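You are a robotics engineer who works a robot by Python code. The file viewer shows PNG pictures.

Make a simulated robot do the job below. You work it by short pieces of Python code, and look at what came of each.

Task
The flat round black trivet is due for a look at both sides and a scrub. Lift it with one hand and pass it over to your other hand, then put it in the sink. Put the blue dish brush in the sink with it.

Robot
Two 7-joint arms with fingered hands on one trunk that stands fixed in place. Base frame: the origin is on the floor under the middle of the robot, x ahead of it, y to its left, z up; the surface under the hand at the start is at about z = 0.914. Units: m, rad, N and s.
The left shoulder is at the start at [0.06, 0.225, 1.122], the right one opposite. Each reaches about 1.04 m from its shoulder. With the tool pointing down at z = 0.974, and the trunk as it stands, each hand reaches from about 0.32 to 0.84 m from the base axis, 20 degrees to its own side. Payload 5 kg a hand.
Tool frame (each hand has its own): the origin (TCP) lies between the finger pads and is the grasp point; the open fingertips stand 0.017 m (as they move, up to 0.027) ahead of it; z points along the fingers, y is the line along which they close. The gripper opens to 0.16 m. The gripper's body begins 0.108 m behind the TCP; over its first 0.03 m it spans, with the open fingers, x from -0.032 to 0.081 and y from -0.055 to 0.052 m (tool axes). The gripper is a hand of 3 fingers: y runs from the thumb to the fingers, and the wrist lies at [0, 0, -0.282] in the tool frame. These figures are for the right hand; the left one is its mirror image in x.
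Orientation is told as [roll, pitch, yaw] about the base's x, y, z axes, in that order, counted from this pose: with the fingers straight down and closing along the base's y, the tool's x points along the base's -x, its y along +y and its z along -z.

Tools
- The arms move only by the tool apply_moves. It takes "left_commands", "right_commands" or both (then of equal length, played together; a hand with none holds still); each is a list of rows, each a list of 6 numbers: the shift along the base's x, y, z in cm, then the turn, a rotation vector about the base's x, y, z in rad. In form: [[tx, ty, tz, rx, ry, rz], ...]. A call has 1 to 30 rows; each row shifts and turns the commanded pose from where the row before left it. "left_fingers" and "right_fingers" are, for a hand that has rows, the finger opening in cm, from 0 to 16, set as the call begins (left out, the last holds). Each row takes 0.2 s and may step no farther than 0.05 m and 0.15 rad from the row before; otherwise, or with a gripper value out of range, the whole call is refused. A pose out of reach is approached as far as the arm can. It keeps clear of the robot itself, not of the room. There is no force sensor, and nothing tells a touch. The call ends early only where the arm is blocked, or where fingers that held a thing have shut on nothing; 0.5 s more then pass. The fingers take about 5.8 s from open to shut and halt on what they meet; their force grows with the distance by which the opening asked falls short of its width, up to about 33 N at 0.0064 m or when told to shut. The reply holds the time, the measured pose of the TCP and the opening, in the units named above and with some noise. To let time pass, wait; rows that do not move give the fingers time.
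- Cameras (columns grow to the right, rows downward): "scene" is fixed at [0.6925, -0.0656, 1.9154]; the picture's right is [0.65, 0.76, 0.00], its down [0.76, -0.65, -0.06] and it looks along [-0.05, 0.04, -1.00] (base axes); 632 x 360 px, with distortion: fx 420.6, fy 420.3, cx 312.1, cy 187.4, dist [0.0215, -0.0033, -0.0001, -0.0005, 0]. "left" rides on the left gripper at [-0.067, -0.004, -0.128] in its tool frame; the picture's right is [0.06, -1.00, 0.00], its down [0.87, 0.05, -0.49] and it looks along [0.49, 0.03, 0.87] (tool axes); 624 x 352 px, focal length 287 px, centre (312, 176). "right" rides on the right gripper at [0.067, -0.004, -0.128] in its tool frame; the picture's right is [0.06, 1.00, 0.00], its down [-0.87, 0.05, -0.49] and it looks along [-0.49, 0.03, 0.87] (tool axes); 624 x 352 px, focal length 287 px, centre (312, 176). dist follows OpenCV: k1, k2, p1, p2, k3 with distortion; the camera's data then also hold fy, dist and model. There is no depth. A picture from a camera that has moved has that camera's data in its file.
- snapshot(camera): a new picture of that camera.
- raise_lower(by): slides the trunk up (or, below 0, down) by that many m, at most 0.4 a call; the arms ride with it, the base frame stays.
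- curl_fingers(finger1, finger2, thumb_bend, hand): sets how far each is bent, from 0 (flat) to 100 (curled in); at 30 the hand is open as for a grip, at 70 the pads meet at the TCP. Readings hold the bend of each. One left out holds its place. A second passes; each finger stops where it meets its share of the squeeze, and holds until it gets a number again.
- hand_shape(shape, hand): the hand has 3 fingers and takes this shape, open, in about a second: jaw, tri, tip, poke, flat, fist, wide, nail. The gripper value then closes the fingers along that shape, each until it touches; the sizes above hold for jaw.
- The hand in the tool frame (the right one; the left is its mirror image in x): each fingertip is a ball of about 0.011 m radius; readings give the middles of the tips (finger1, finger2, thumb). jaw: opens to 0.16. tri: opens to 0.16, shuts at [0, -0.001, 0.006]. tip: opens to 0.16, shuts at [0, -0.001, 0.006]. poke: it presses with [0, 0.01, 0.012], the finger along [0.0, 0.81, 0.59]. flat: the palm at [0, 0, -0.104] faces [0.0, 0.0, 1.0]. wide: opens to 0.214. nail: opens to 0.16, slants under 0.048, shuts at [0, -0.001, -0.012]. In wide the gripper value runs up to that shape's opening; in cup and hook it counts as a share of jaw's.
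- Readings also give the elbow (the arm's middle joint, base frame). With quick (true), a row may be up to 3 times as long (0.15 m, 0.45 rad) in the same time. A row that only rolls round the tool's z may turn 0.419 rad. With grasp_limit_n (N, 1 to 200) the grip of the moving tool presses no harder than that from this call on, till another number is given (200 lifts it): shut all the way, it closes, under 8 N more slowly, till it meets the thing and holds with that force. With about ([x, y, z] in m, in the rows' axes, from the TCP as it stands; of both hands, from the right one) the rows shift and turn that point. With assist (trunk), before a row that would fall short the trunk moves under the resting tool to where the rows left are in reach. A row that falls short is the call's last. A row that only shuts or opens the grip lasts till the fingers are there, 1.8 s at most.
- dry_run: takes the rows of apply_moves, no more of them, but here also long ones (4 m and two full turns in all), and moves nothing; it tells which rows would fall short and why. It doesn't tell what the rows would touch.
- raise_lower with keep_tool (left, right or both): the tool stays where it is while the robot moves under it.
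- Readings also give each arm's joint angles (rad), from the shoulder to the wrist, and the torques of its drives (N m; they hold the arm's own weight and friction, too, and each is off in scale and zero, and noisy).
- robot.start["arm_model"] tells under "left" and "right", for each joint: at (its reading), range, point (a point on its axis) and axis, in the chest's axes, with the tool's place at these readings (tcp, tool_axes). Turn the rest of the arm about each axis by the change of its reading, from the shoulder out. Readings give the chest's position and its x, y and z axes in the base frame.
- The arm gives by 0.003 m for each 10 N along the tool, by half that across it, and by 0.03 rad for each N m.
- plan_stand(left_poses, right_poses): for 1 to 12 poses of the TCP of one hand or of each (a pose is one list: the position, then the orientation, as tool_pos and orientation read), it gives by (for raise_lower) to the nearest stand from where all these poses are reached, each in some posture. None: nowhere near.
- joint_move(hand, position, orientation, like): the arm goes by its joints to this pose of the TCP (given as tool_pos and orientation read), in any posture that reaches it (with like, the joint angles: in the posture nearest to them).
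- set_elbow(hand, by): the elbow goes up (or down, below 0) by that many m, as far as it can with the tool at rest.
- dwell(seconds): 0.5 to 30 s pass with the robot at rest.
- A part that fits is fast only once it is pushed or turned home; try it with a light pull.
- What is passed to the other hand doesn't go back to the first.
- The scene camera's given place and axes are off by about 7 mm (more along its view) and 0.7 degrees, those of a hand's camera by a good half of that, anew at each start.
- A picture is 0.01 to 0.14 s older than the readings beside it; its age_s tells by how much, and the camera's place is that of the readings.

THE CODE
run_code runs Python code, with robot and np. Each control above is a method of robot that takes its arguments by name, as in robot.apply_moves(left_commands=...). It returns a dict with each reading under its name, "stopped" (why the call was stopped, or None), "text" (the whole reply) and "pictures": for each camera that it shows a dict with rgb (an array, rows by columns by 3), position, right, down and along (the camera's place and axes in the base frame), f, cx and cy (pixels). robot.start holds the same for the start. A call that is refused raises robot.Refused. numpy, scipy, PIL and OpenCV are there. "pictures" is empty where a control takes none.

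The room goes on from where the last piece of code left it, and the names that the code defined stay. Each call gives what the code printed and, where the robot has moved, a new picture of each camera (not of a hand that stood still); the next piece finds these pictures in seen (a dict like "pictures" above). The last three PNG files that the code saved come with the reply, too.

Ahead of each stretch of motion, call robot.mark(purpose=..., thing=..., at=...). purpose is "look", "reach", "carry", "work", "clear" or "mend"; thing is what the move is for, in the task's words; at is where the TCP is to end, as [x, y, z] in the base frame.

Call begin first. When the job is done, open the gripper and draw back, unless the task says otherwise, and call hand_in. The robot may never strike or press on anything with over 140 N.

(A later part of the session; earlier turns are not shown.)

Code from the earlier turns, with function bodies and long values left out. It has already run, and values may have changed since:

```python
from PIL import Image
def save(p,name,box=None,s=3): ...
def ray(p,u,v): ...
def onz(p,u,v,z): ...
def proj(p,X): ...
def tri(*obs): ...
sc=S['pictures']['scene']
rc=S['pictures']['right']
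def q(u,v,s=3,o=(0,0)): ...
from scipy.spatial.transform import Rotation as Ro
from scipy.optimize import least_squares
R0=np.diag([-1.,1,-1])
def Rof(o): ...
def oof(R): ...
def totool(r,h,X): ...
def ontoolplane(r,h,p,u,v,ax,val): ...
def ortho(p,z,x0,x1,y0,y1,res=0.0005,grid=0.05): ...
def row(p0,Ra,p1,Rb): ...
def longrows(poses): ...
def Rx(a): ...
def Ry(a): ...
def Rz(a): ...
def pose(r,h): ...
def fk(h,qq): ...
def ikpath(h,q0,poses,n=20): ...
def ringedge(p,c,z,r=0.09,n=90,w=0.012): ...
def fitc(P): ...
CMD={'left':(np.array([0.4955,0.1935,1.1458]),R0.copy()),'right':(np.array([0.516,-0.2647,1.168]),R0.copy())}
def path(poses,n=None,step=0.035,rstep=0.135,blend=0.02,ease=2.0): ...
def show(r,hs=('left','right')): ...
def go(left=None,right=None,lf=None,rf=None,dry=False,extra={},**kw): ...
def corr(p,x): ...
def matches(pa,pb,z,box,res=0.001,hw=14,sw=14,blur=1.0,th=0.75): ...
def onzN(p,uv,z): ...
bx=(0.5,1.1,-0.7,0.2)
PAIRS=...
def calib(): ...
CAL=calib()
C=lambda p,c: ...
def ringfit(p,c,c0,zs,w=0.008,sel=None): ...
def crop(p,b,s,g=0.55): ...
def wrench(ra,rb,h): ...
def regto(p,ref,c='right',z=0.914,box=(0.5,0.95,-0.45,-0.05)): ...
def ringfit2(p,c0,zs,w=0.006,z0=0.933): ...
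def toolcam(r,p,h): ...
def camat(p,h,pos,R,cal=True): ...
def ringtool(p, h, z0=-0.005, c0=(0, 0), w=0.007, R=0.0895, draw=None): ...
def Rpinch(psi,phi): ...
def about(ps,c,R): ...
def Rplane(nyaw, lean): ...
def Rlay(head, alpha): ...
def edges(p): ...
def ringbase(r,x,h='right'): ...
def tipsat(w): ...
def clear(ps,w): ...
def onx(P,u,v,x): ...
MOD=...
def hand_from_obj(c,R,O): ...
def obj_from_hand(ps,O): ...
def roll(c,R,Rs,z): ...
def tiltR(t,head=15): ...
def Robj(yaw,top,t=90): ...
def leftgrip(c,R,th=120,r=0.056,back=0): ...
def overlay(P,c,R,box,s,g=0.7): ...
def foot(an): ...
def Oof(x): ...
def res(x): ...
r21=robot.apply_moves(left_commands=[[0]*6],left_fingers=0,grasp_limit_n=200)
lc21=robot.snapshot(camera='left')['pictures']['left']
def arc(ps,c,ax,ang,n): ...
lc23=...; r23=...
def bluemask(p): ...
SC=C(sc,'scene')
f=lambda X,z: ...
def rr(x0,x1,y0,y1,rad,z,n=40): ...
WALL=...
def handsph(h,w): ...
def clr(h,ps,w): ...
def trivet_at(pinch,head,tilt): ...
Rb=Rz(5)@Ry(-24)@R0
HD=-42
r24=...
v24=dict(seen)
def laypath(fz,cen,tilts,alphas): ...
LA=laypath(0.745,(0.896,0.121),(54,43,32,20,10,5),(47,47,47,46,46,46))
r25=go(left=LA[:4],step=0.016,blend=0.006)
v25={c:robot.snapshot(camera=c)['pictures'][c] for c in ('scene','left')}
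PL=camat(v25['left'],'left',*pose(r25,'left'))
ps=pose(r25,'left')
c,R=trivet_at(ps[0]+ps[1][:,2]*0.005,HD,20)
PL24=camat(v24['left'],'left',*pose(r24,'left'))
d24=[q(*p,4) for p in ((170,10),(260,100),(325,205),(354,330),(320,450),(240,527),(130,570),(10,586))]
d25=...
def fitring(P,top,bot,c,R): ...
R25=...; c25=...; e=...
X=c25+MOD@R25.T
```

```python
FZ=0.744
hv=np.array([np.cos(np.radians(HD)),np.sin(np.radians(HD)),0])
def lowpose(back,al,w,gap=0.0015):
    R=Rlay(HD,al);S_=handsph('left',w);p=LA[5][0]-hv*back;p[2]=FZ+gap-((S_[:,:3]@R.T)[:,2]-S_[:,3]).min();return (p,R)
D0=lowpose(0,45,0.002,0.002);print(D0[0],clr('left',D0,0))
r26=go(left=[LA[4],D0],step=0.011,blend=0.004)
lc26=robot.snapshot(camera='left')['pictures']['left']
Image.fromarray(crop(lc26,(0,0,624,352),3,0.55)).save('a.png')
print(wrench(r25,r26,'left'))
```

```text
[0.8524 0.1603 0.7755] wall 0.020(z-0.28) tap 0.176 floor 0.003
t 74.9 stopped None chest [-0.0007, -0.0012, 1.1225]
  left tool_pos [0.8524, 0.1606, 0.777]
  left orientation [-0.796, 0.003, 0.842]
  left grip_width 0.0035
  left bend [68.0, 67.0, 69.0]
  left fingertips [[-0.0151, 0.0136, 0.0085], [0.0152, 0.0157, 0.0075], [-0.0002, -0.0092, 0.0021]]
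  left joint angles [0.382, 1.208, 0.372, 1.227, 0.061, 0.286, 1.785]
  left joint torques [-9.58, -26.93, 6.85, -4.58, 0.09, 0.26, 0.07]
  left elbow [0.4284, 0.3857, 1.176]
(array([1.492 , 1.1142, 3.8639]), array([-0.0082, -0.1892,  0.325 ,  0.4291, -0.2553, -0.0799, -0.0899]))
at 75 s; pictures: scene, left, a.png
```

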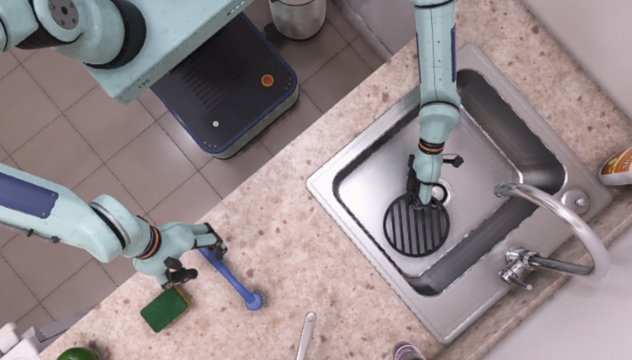

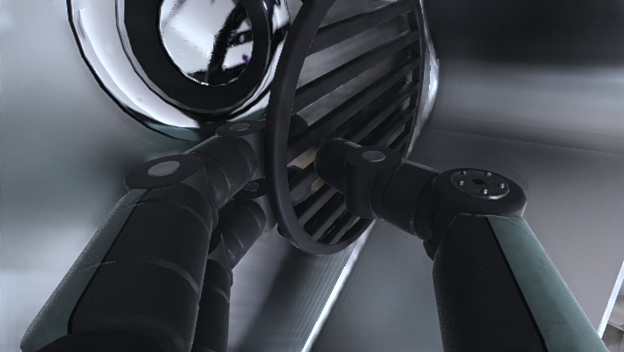

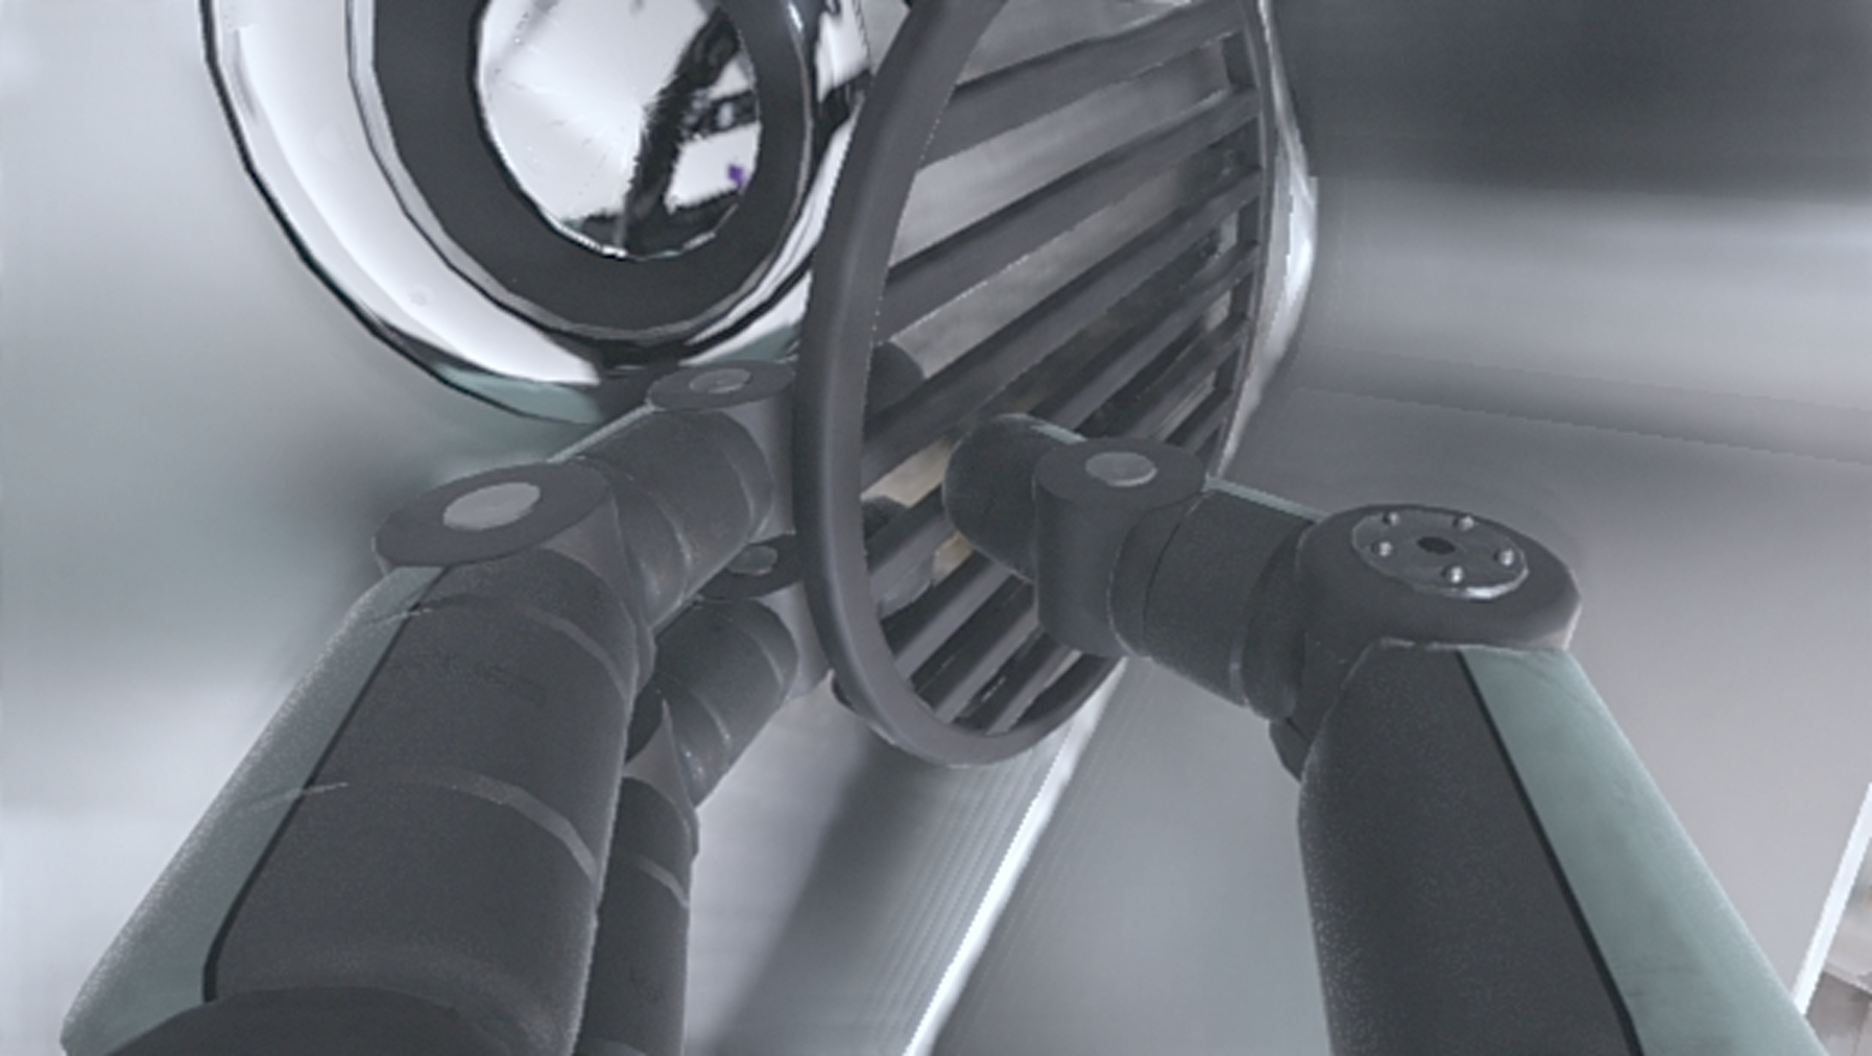

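```python
ws=np.minimum(0.04,0.003+0.006*np.arange(1,13));bk=[0,0,0.001,0.003,0.006,0.011,0.018,0.026,0.034,0.042,0.048,0.051];als=[45,45.5,47,49,51,53,55,56.5,58,59,60,60]
DW=[lowpose(b,al,w,0.001) for b,al,w in zip(bk,als,ws)]
for ps,w in list(zip(DW,ws))[::2]+[(DW[-1],.04)]: print(ps[0],clr('left',ps,w))
rows=longrows([CMD['left']]+DW);t=robot.dry_run(left_commands=rows)['text'];print(t)
if t.startswith('every'):
    robot.mark(purpose='clear',thing='trivet',at=list(map(float,DW[-1][0])))
    r27=robot.apply_moves(left_commands=rows,left_fingers=4.0);show(r27,['left'])
    CMD['left']=DW[-1] if not r27['stopped'] else pose(r27,'left')
    v27={c:robot.snapshot(camera=c)['pictures'][c] for c in ('scene','left')}
    Image.fromarray(crop(v27['left'],(0,0,624,352),3,0.55)).save('a.png');save(v27['scene'],'b.png',(340,140,500,300),6)
```

```text
[0.8524 0.1603 0.7768] wall 0.021(z-0.28) tap 0.175 floor 0.001
[0.8516 0.161  0.7796] wall 0.031(z-0.28) tap 0.165 floor 0.001
[0.8479 0.1643 0.7805] wall 0.047(z-0.27) tap 0.150 floor 0.001
[0.839  0.1723 0.7797] wall 0.056(z-0.26) tap 0.141 floor 0.001
[0.8271 0.183  0.7785] wall 0.058(z-0.25) tap 0.141 floor 0.001
[0.8167 0.1924 0.7777] wall 0.056(z-0.14) tap 0.143 floor 0.001
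[0.8145 0.1944 0.7777] wall 0.054(z-0.14) tap 0.145 floor 0.001
every row is in reach
left fingertips at the last pose, as now bent (base frame): [[0.819, 0.211, 0.764], [0.798, 0.19, 0.763], [0.821, 0.189, 0.781]]
t 77.7 stopped None chest [-0.0005, -0.0012, 1.122]
  left tool_pos [0.8137, 0.1956, 0.7775]
  left orientation [-0.525, 0.002, 0.844]
  left grip_width 0.0403
  left bend [60.0, 60.0, 60.0]
  left fingertips [[-0.0152, 0.0314, 0.0064], [0.0151, 0.0313, 0.007], [0.0005, -0.0326, 0.0047]]
  left joint angles [0.18, 1.103, 0.063, 1.241, -0.072, 0.492, 2.012]
  left joint torques [-9.94, -30.2, 4.43, -8.2, 0.38, -0.5, 0.07]
  left elbow [0.4293, 0.3356, 1.2379]
at 78 s; pictures: scene, left, a.png, b.png
```

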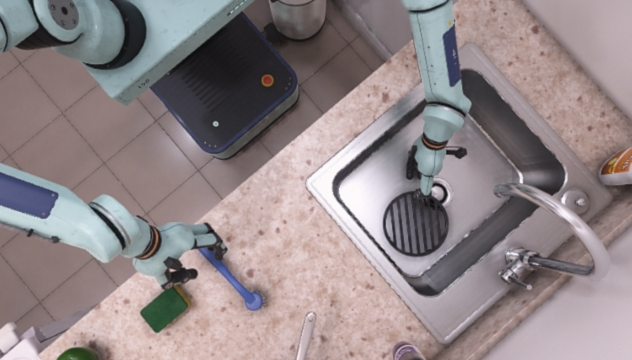

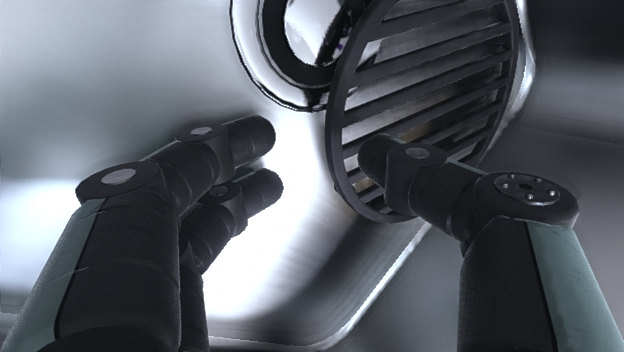

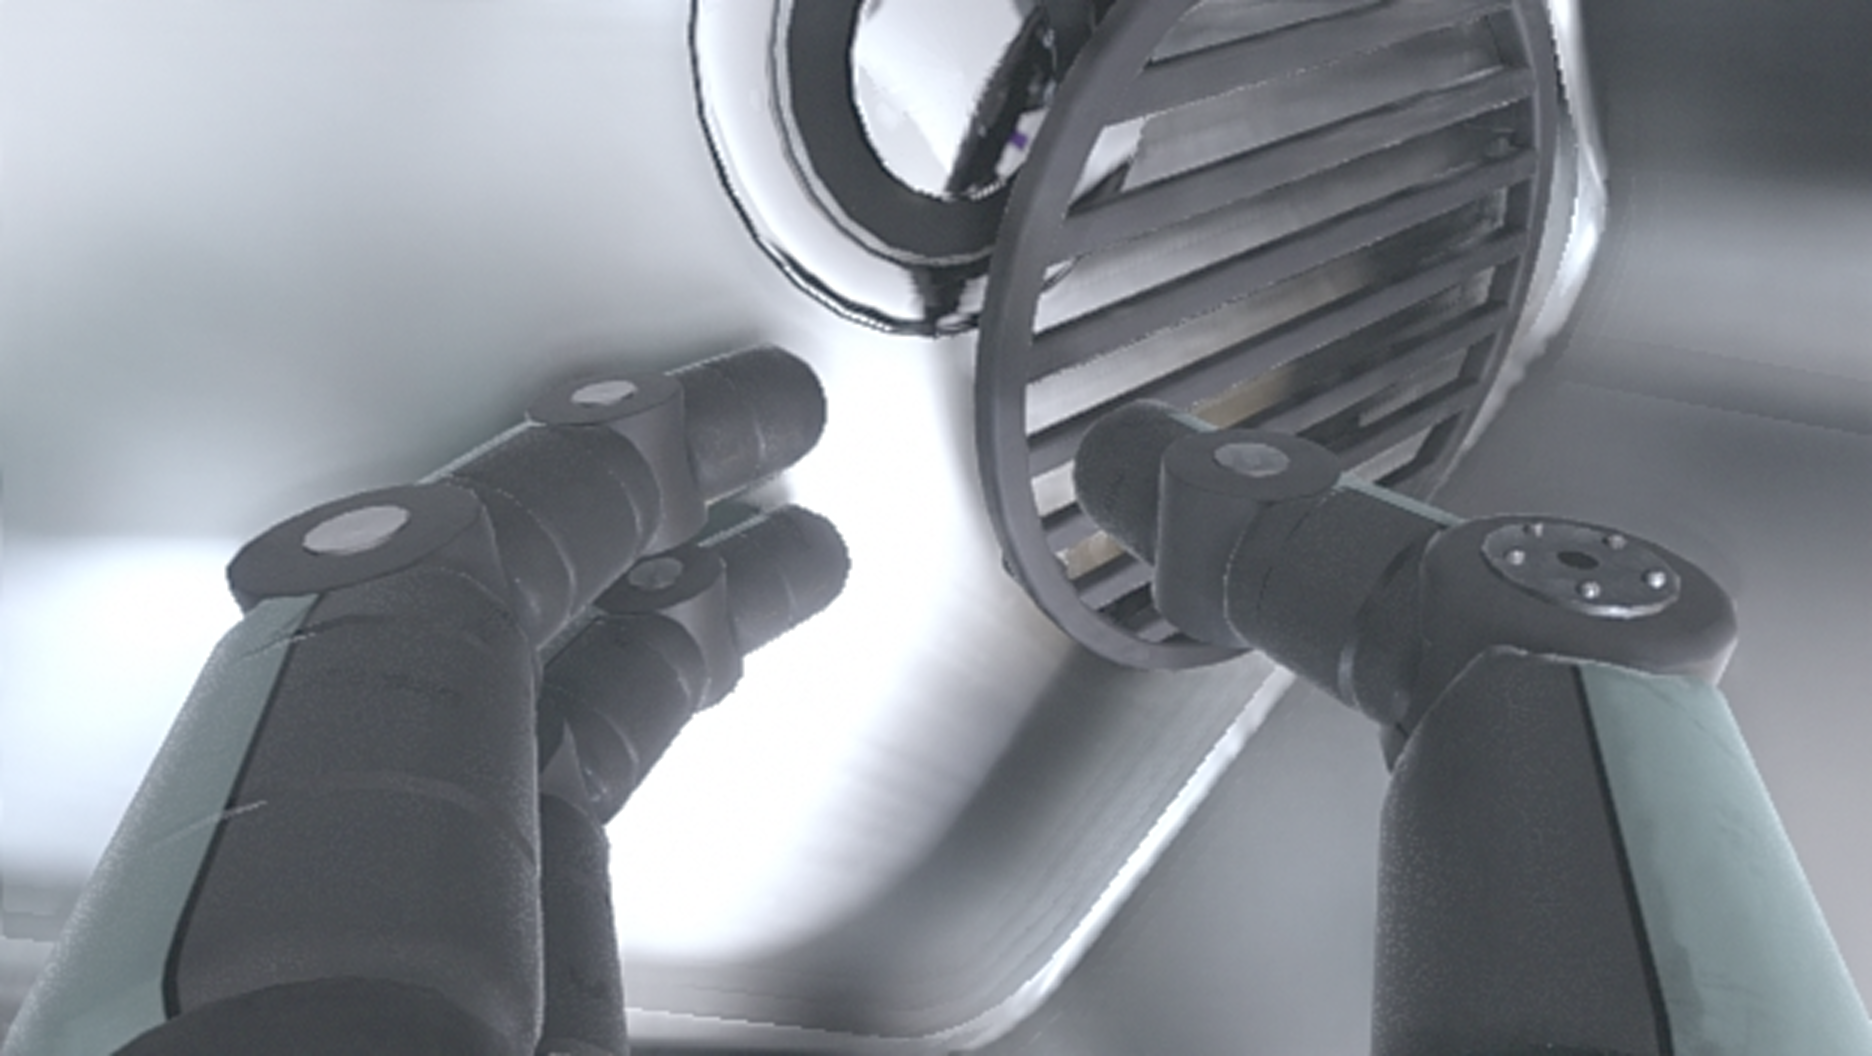

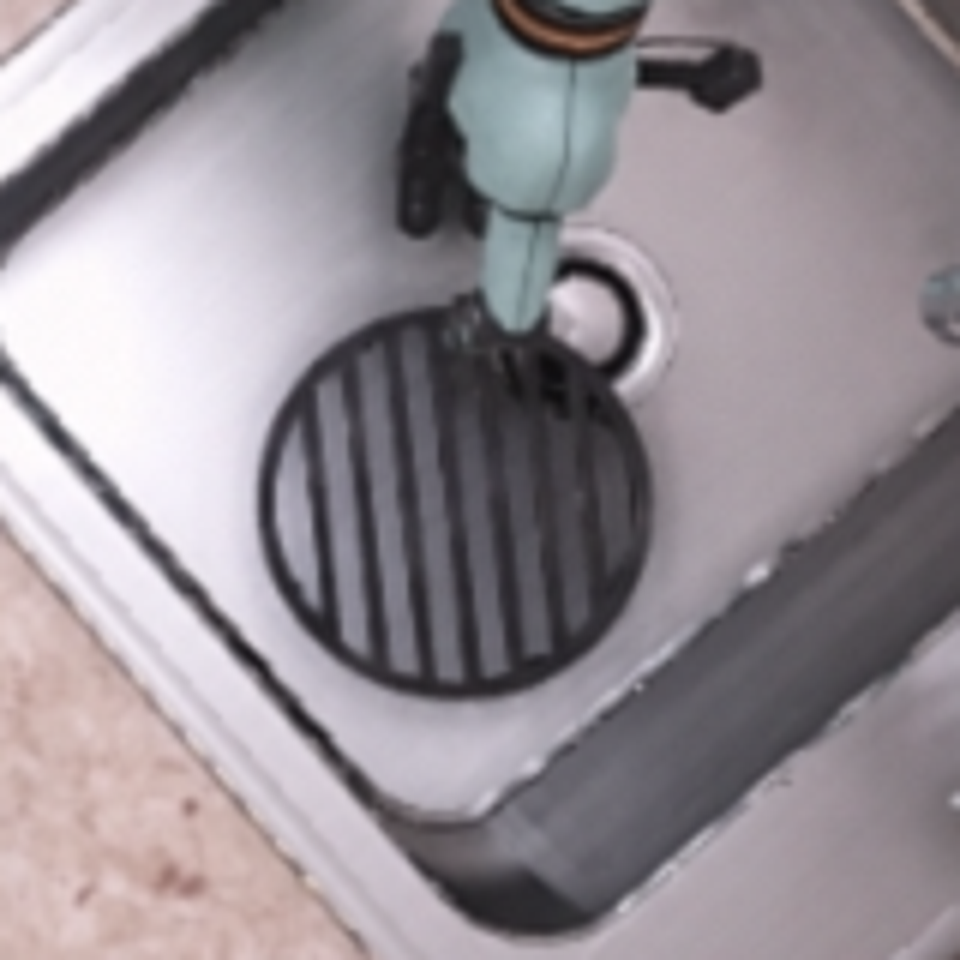

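```python
E=ringedge(SC|{'rgb':v27['scene']['rgb']},(0.897,0.125),0.762,w=0.015);TF=fitc(onzN(SC,E[:,:2],0.762));print('trivet',TF)
PR=camat(v24['right'],'right',*pose(r24,'right'));m=bluemask(PR)
for x,y,z in ((0.63,-0.3141,0.9311),(0.655,-0.3126,0.9365),(0.69,-0.3089,0.9447)):
    u,v=proj(PR,[x,y,z])[0];cols=np.where(m[int(round(v)),270:350]>0.6)[0]+270;print(x,u,v,cols.mean(),onz(PR,cols.mean(),v,z),len(cols))
GB=np.array([0.656,-0.3125,0.9372])-0.006*Rb[:,2]
LP=[(np.array([0.795,0.215,0.87]),Rlay(-44,66)),(np.array([0.735,0.28,1.02]),Rlay(-52,78)),(np.array([0.50,0.38,1.10]),Rlay(-65,90))]
n=17;pp=path([CMD['left']]+LP,n=n,blend=0.03)
print([clr('left',ps,0.04)[:29] for ps in pp[::2]])
ikpath('left',r27['left_joint angles'],[CMD['left']]+LP)
t=robot.dry_run(left_commands=longrows(pp),right_commands=longrows(path([CMD['right'],(GB,Rb)],n=n)))['text'];print(t)
if t.startswith('every'):
    robot.mark(purpose='reach',thing='blue dish brush',at=list(map(float,GB)))
    r28=go(left=LP,right=[(GB,Rb)],n=n,blend=0.03)
```

```text
trivet (array([0.8955, 0.1274, 0.09  ]), np.float64(0.0022))
0.63 312.09795623136114 83.11122429844671 311.5 [ 0.6301 -0.3145  0.9311] 32
0.655 309.2441843046312 115.23987179973703 309.5 [ 0.655  -0.3124  0.9365] 24
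0.69 307.74934577530917 153.57936466634584 307.0 [ 0.6901 -0.3095  0.9447] 19
['wall 0.054(z-0.14) tap 0.145 ', 'wall 0.054(z-0.14) tap 0.130 ', 'wall 0.051(z-0.05) tap 0.116 ', 'wall 0.053(z-0.03) tap 0.099 ', 'wall 0.076(z-0.00) tap 0.100 ', 'wall 0.095(z0.01) tap 0.142 f', 'wall 0.123(z0.01) tap 0.207 f', 'wall 0.164(z0.01) tap 0.275 f', 'wall 0.208(z0.01) tap 0.332 f']
[0.795 0.215 0.87 ] q [ 0.08  0.94 -0.04  1.26 -0.17  0.74  2.02] elbow [0.406 0.321 1.306] wrist [0.713 0.295 1.127] smin 0.136 err 0.0000
[0.735 0.28  1.02 ] q [-0.02  0.72 -0.15  1.19 -0.44  1.29  1.81] elbow [0.354 0.318 1.382] wrist [0.699 0.326 1.296] smin 0.124 err 0.0000
[0.5  0.38 1.1 ] q [-0.07  0.16 -0.22  1.79 -0.73  1.37  1.6 ] elbow [0.162 0.36  1.489] wrist [0.5   0.38  1.382] smin 0.129 err 0.0000
every row is in reach
left fingertips at the last pose, as now bent (base frame): [[0.5, 0.415, 1.094], [0.473, 0.402, 1.093], [0.514, 0.351, 1.095]]
right fingertips at the last pose, as now bent (base frame): [[0.637, -0.28, 0.93], [0.665, -0.278, 0.942], [0.657, -0.346, 0.937]]
t 81.6 stopped None chest [-0.0005, -0.0011, 1.1221]
  left tool_pos [0.5006, 0.3799, 1.0982]
  left orientation [-0.002, 0.002, 0.441]
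  left grip_width 0.04
  left bend [60.0, 60.0, 60.0]
  left fingertips [[-0.0152, 0.0314, 0.0064], [0.0151, 0.0313, 0.007], [0.0005, -0.0326, 0.0047]]
  left joint angles [-0.096, 0.159, -0.258, 1.796, -0.717, 1.363, 1.6]
  left joint torques [-4.72, -13.09, 3.36, -10.16, -0.06, -0.03, 0.04]
  left elbow [0.164, 0.3607, 1.4889]
  right tool_pos [0.6504, -0.3124, 0.9427]
  right orientation [0.002, -0.419, 0.082]
  right grip_width 0.0448
  right bend [59.0, 59.0, 59.0]
  right fingertips [[0.0149, 0.0322, 0.0057], [-0.0161, 0.033, 0.0059], [-0.0001, -0.0343, 0.0049]]
  right joint angles [0.565, 0.525, 0.55, 1.939, -1.302, 0.621, -1.072]
  right joint torques [-8.79, -15.48, 6.15, -8.04, -0.33, -0.27, 0.03]
  right elbow [0.2667, -0.4371, 1.3957]
at 82 s; pictures: scene, right, left
```

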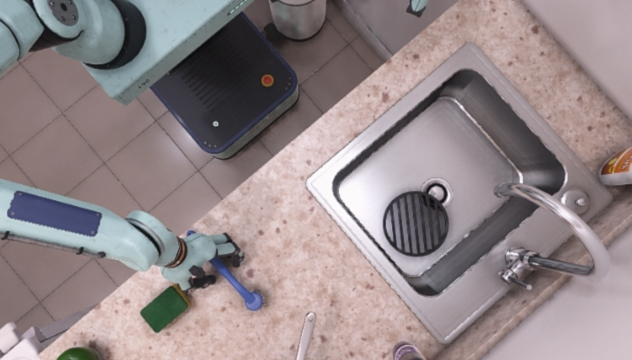

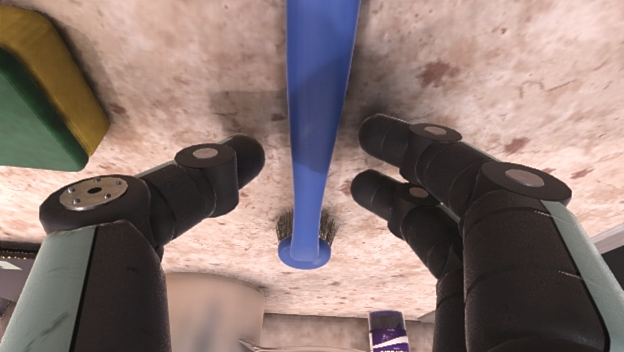

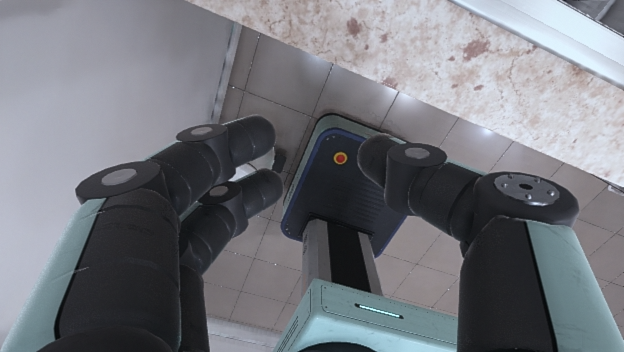

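```python
r29=robot.apply_moves(right_commands=[[0]*6],right_fingers=0,grasp_limit_n=18);show(r29,['right'])
rc29=robot.snapshot(camera='right')['pictures']['right']
PB=np.array([0.782,0.225,FZ+(GB[2]-0.914)+0.0015]);Rb2=Rz(40)@Ry(-24)@R0
if 0.012<r29['right_grip_width']<0.028:
    robot.mark(purpose='carry',thing='blue dish brush',at=list(map(float,PB)))
    r30=go(right=[(GB+[0,0.003,0.025],Rb),(GB+[0,0.025,0.055],Rz(3)@Rb)],step=0.022,blend=0.01)
    rc30=robot.snapshot(camera='right')['pictures']['right']
    Image.fromarray(np.hstack([crop(p,(200,0,440,352),3,0.7) for p in (rc29,rc30)])).save('a.png')
```

```text
t 83.7 stopped None chest [-0.0006, -0.0011, 1.1221]
  right tool_pos [0.6504, -0.3124, 0.9424]
  right orientation [0.002, -0.419, 0.082]
  right grip_width 0.0154
  right bend [66.0, 66.0, 67.0]
  right fingertips [[0.0147, 0.0186, 0.0058], [-0.0146, 0.0195, 0.005], [0.0004, -0.0172, 0.0044]]
  right joint angles [0.564, 0.525, 0.548, 1.937, -1.302, 0.623, -1.073]
  right joint torques [-8.4, -15.72, 6.61, -8.31, -0.25, -0.32, 0.02]
  right elbow [0.2632, -0.4386, 1.3951]
t 85.1 stopped None chest [-0.0005, -0.0011, 1.1225]
  right tool_pos [0.6519, -0.2884, 0.9955]
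  right orientation [0.0, -0.418, 0.136]
  right grip_width 0.0154
  right bend [66.0, 66.0, 67.0]
  right fingertips [[0.0147, 0.0186, 0.0058], [-0.0146, 0.0195, 0.005], [0.0004, -0.0172, 0.0044]]
  right joint angles [0.574, 0.464, 0.656, 1.911, -1.197, 0.74, -1.23]
  right joint torques [-8.46, -15.57, 6.62, -8.56, -0.24, -0.49, 0.1]
  right elbow [0.247, -0.4287, 1.4148]
at 85 s; pictures: scene, right, a.png
```

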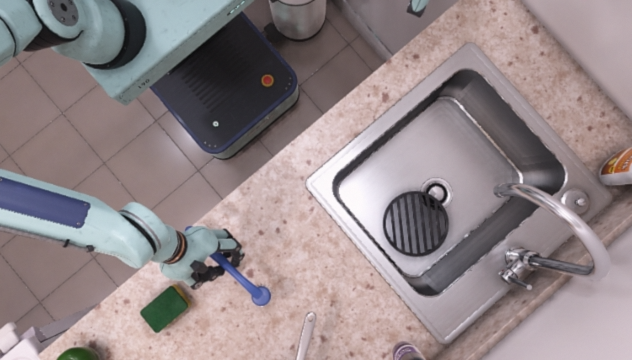

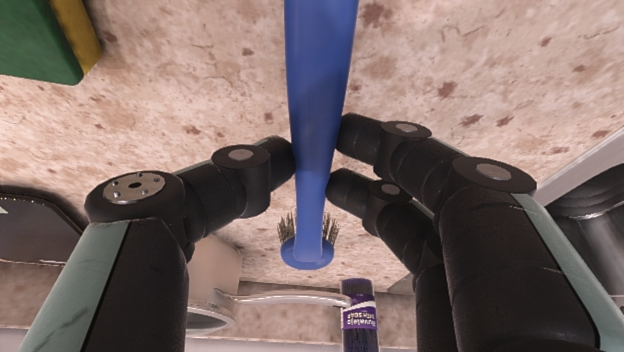

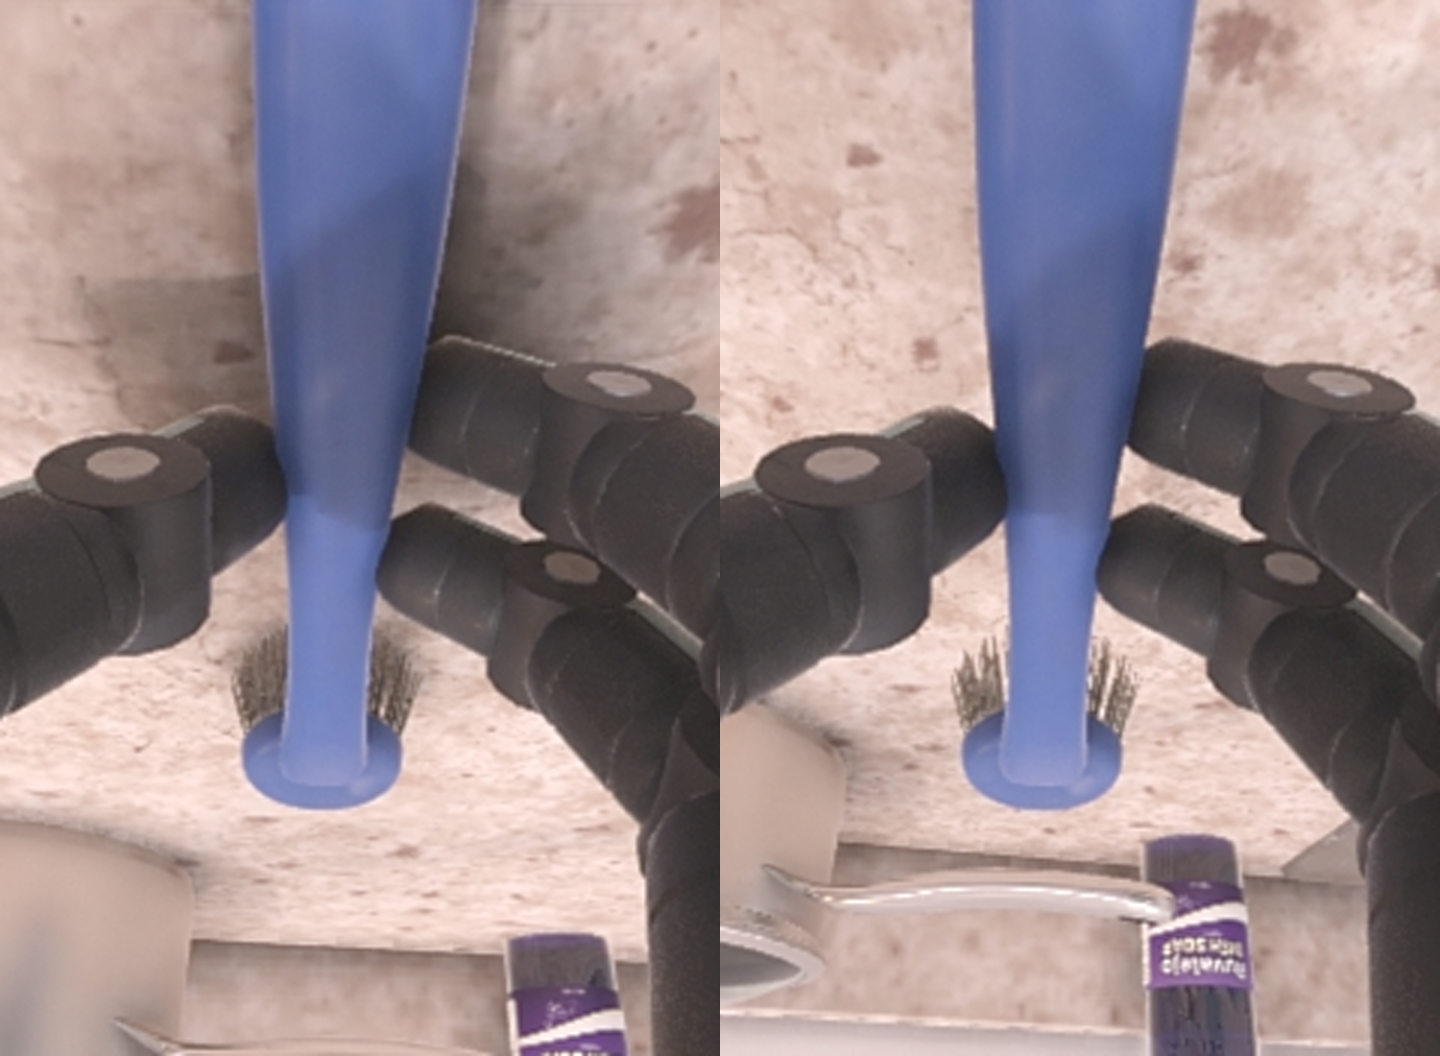

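```python
BM=(np.array([[0.545,-0.3205,0.923,.012],[0.60,-0.3155,0.928,.013],[0.70,-0.308,0.946,.01],[0.7586,-0.302,0.936,.025]]));BM[:,:3]=(BM[:,:3]-r29['right_tool_pos'])@Rof(r29['right_orientation'])
Ry24=Ry(-24)@R0
BW=[(np.array([0.668,-0.13,1.005]),Rz(16)@Ry24),(np.array([0.755,0.16,0.985]),Rz(37)@Ry24),(np.array([0.778,0.218,0.915]),Rb2),(PB+[0,0,0.02],Rb2)]
pp=path([CMD['right']]+BW,step=0.04,blend=0.025)
pp=pp[:-1]+[(PB+[0,0,d],Rb2) for d in (0.014,0.005,0.0)]
print(len(pp))
mw=[]
for ps in pp:
    X=ps[0]+BM[:,:3]@ps[1].T;mw.append([(WALL.query(X)[0]-BM[:,3]).min(),(np.linalg.norm(X-[0.85,-0.21,1.011],axis=1)-BM[:,3]).min()])
print(np.min(mw,0),[clr('right',ps,0.04)[:29] for ps in pp[-10::2]+pp[-1:]])
rows=longrows(pp);t=robot.dry_run(right_commands=rows)['text'];print(t)
if t.startswith('every') and np.min(mw)>0.01:
    r31=robot.apply_moves(right_commands=rows);show(r31,['right'])
    CMD['right']=pp[-1] if not r31['stopped'] else pose(r31,'right')
    v31={c:robot.snapshot(camera=c)['pictures'][c] for c in ('scene','right')}
    Image.fromarray(crop(v31['right'],(0,0,624,352),3,0.7)).save('a.png')
```

```text
22
[0.0167 0.0635] ['wall 0.072(z-0.01) tap 0.176 ', 'wall 0.059(z-0.01) tap 0.133 ', 'wall 0.041(z-0.05) tap 0.143 ', 'wall 0.015(z-0.14) tap 0.151 ', 'wall 0.013(z-0.14) tap 0.159 ', 'wall 0.012(z-0.14) tap 0.161 ']
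every row is in reach
right fingertips at the last pose, as now bent (base frame): [[0.759, 0.233, 0.762], [0.78, 0.251, 0.774], [0.792, 0.214, 0.769]]
t 89.8 stopped None chest [0.0006, -0.0006, 1.1238]
  right tool_pos [0.78, 0.2254, 0.7727]
  right orientation [0.0, -0.415, 0.696]
  right grip_width 0.0154
  right bend [66.0, 66.0, 67.0]
  right fingertips [[0.0147, 0.0186, 0.0058], [-0.0143, 0.0186, 0.0056], [0.0, -0.0173, 0.005]]
  right joint angles [-0.291, 1.634, 0.635, 0.627, -1.381, 0.998, -1.67]
  right joint torques [-12.25, -23.61, 4.96, -6.28, -0.23, -0.54, 0.1]
  right elbow [0.433, -0.0779, 1.1159]
at 90 s; pictures: scene, right, a.png
```

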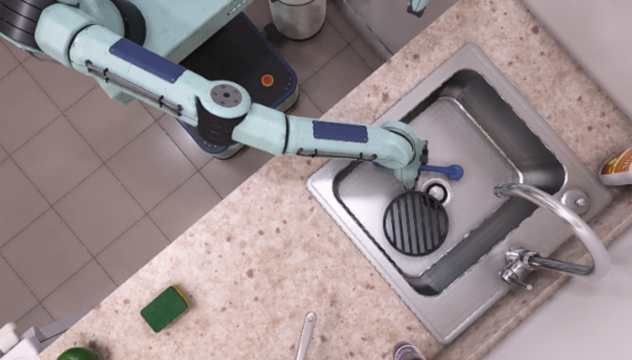

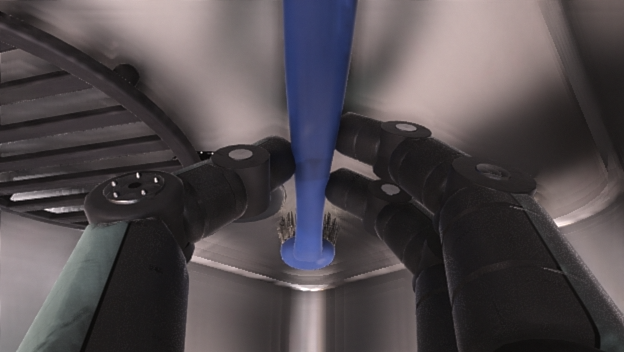

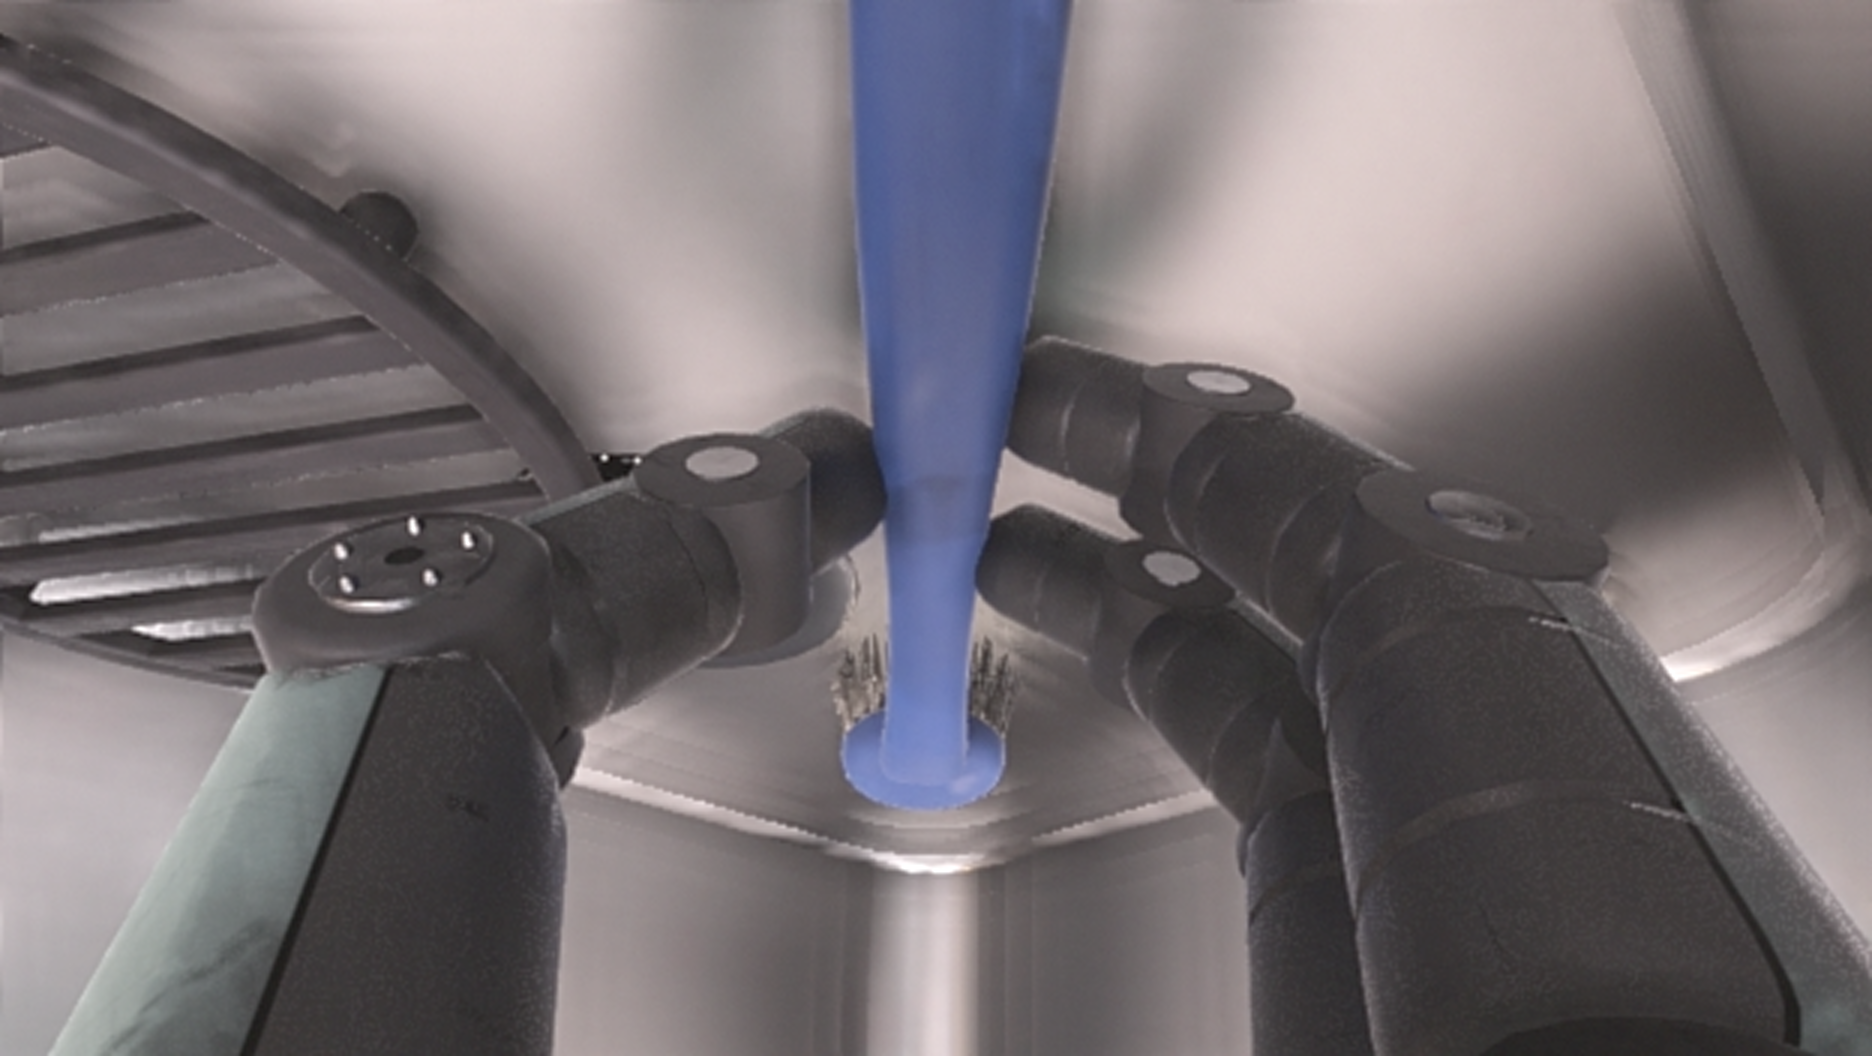

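```python
RP=[(np.array([0.779,0.221,0.90]),Rb2),(np.array([0.745,0.17,1.01]),Rz(36)@Ry(-22)@R0),(np.array([0.53,-0.2,1.10]),Rz(10)@Ry(-5)@R0)]
pp=path([CMD['right']]+RP,step=0.042,blend=0.025)
print([clr('right',ps,0.045)[:29] for ps in pp[:10]])
t=robot.dry_run(right_commands=longrows(pp))['text'];print(t)
if t.startswith('every'):
    robot.mark(purpose='clear',thing='blue dish brush',at=[0.53,-0.2,1.10])
    r32=robot.apply_moves(right_commands=[[0]*6],right_fingers=4.5);print(r32['right_grip_width'])
    if r32['right_grip_width']>0.035:
        r33=go(right=RP,step=0.042,blend=0.025)
        sF=robot.snapshot(camera='scene')['pictures']['scene']
        save(sF,'a.png')
        save(np.clip(abs(np.asarray(sF['rgb']).astype(float)-np.asarray(sc['rgb']))*3,0,255),'b.png',s=2)
```

```text
['wall 0.012(z-0.14) tap 0.161 ', 'wall 0.013(z-0.14) tap 0.157 ', 'wall 0.015(z-0.14) tap 0.150 ', 'wall 0.028(z-0.14) tap 0.146 ', 'wall 0.042(z-0.05) tap 0.135 ', 'wall 0.054(z-0.03) tap 0.130 ', 'wall 0.063(z-0.01) tap 0.136 ', 'wall 0.080(z0.00) tap 0.153 f', 'wall 0.086(z0.01) tap 0.178 f', 'wall 0.089(z0.01) tap 0.199 f']
every row is in reach
right fingertips at the last pose, as now bent (base frame): [[0.511, -0.183, 1.091], [0.54, -0.179, 1.094], [0.532, -0.217, 1.094]]
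0.0442
t 95.4 stopped None chest [0.0011, -0.0001, 1.1223]
  right tool_pos [0.5274, -0.199, 1.0989]
  right orientation [0.006, -0.087, 0.175]
  right grip_width 0.0448
  right bend [59.0, 59.0, 59.0]
  right fingertips [[0.0146, 0.0328, 0.007], [-0.015, 0.0328, 0.0063], [-0.0002, -0.0338, 0.0044]]
  right joint angles [0.346, 0.295, 0.702, 1.866, -0.967, 1.356, -1.536]
  right joint torques [-7.56, -12.2, 5.06, -9.92, -0.17, 0.05, 0.01]
  right elbow [0.2062, -0.3774, 1.4668]
at 95 s; pictures: scene, right, a.png, b.png
```

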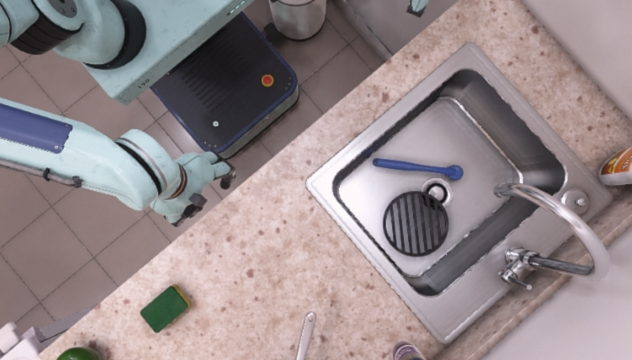

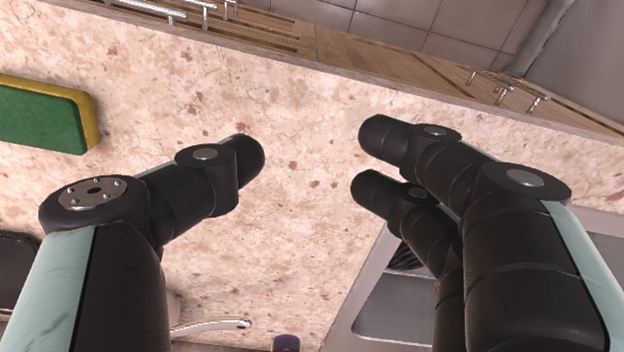

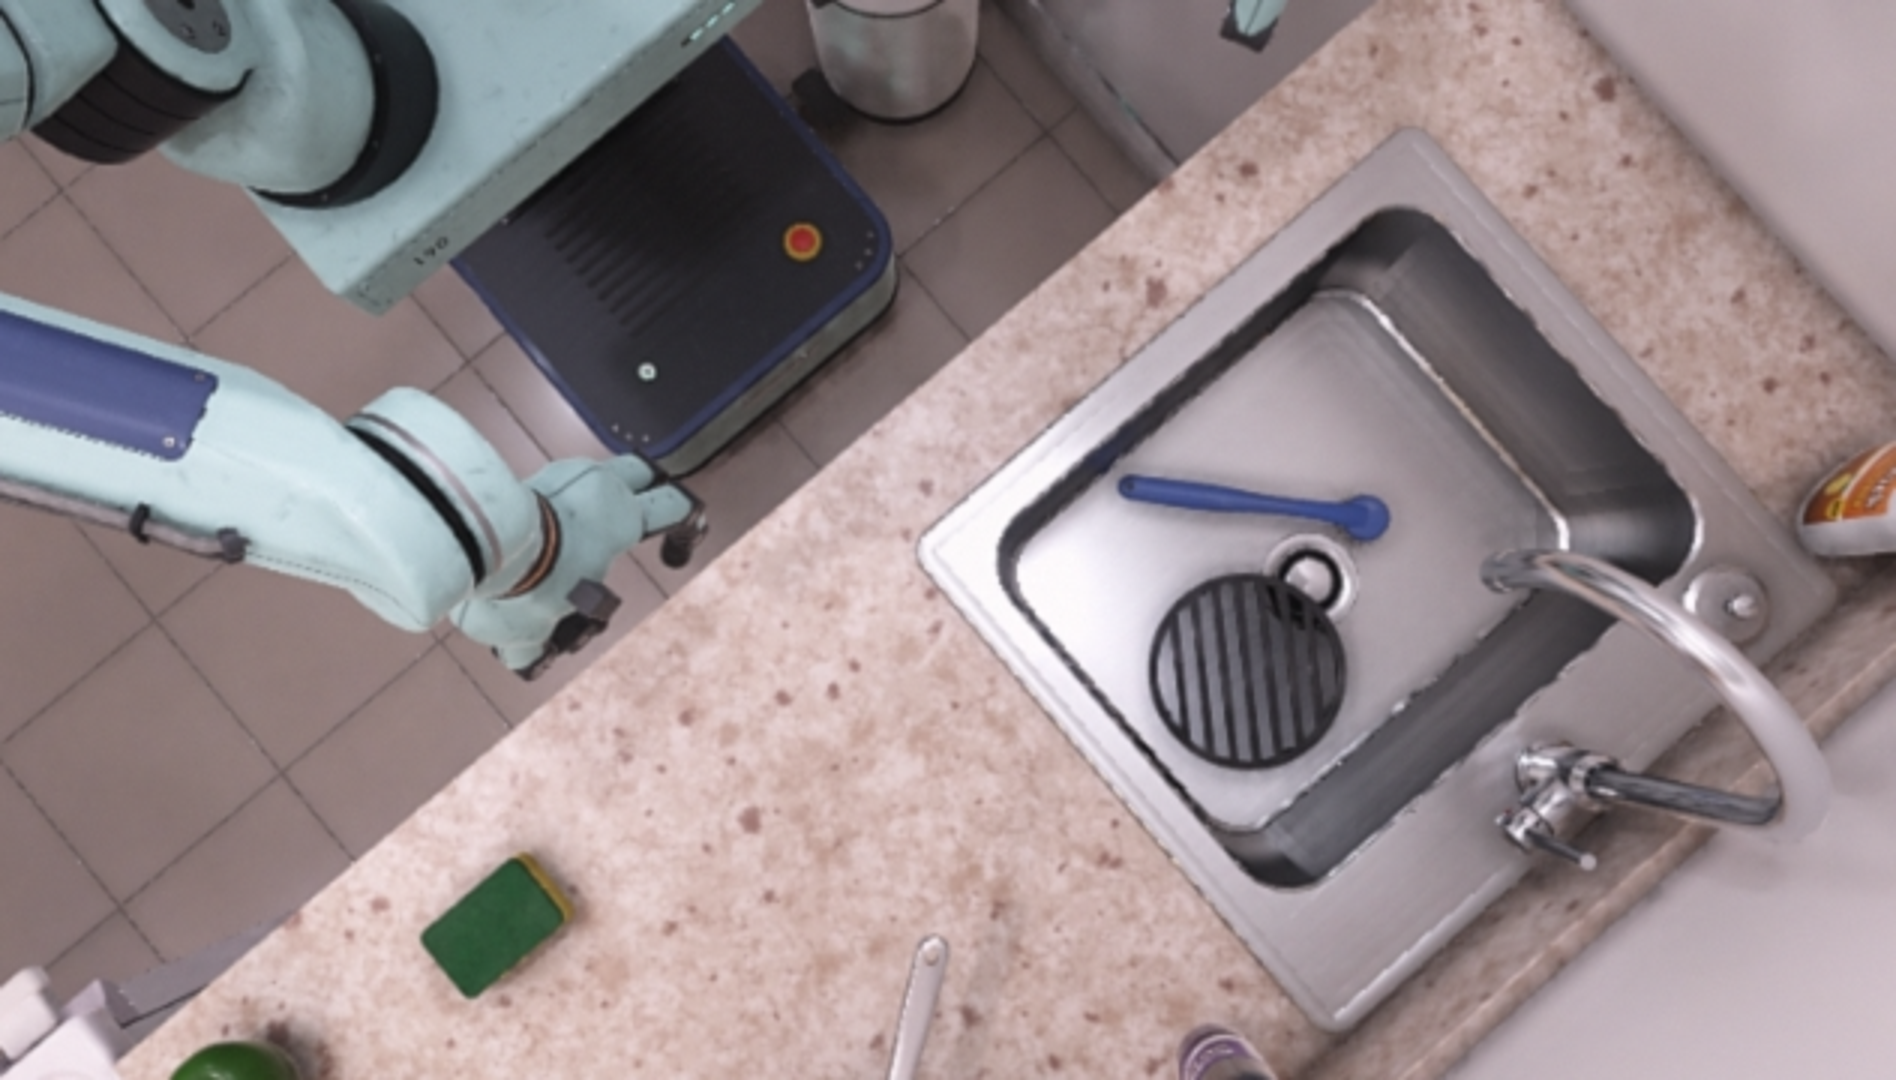

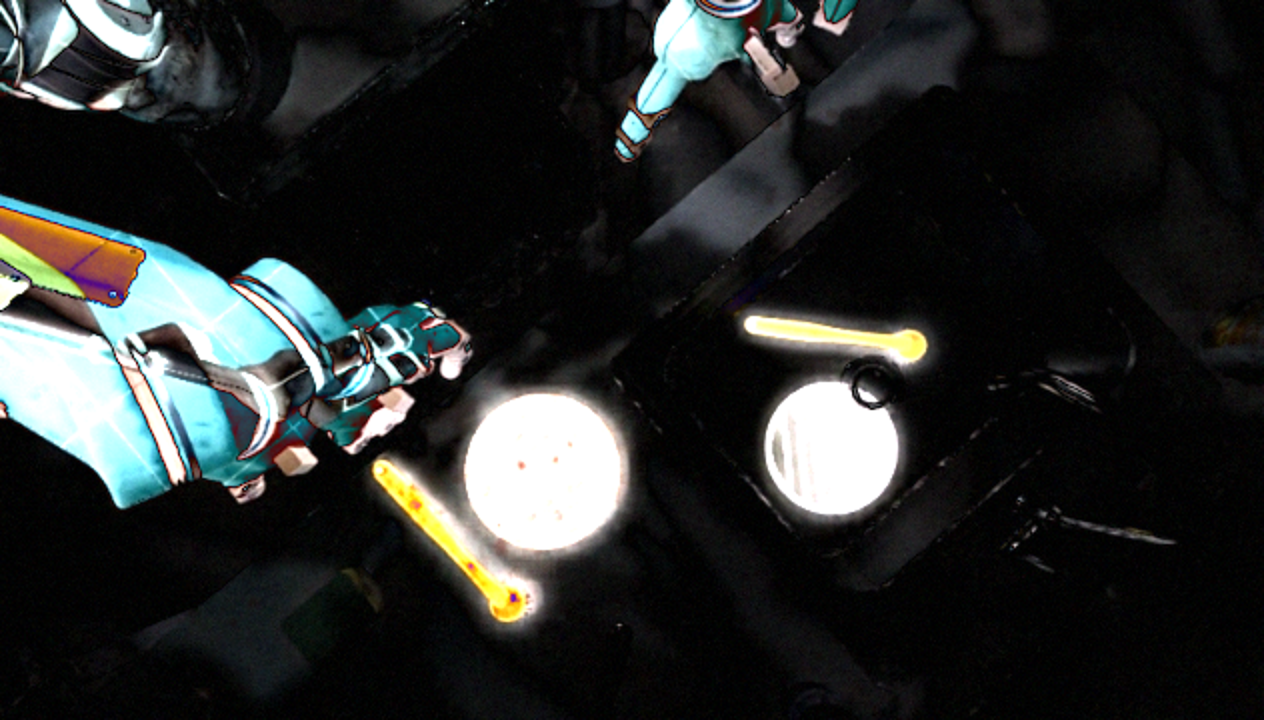

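Request:
hand_in()

```text
Handed in.
```

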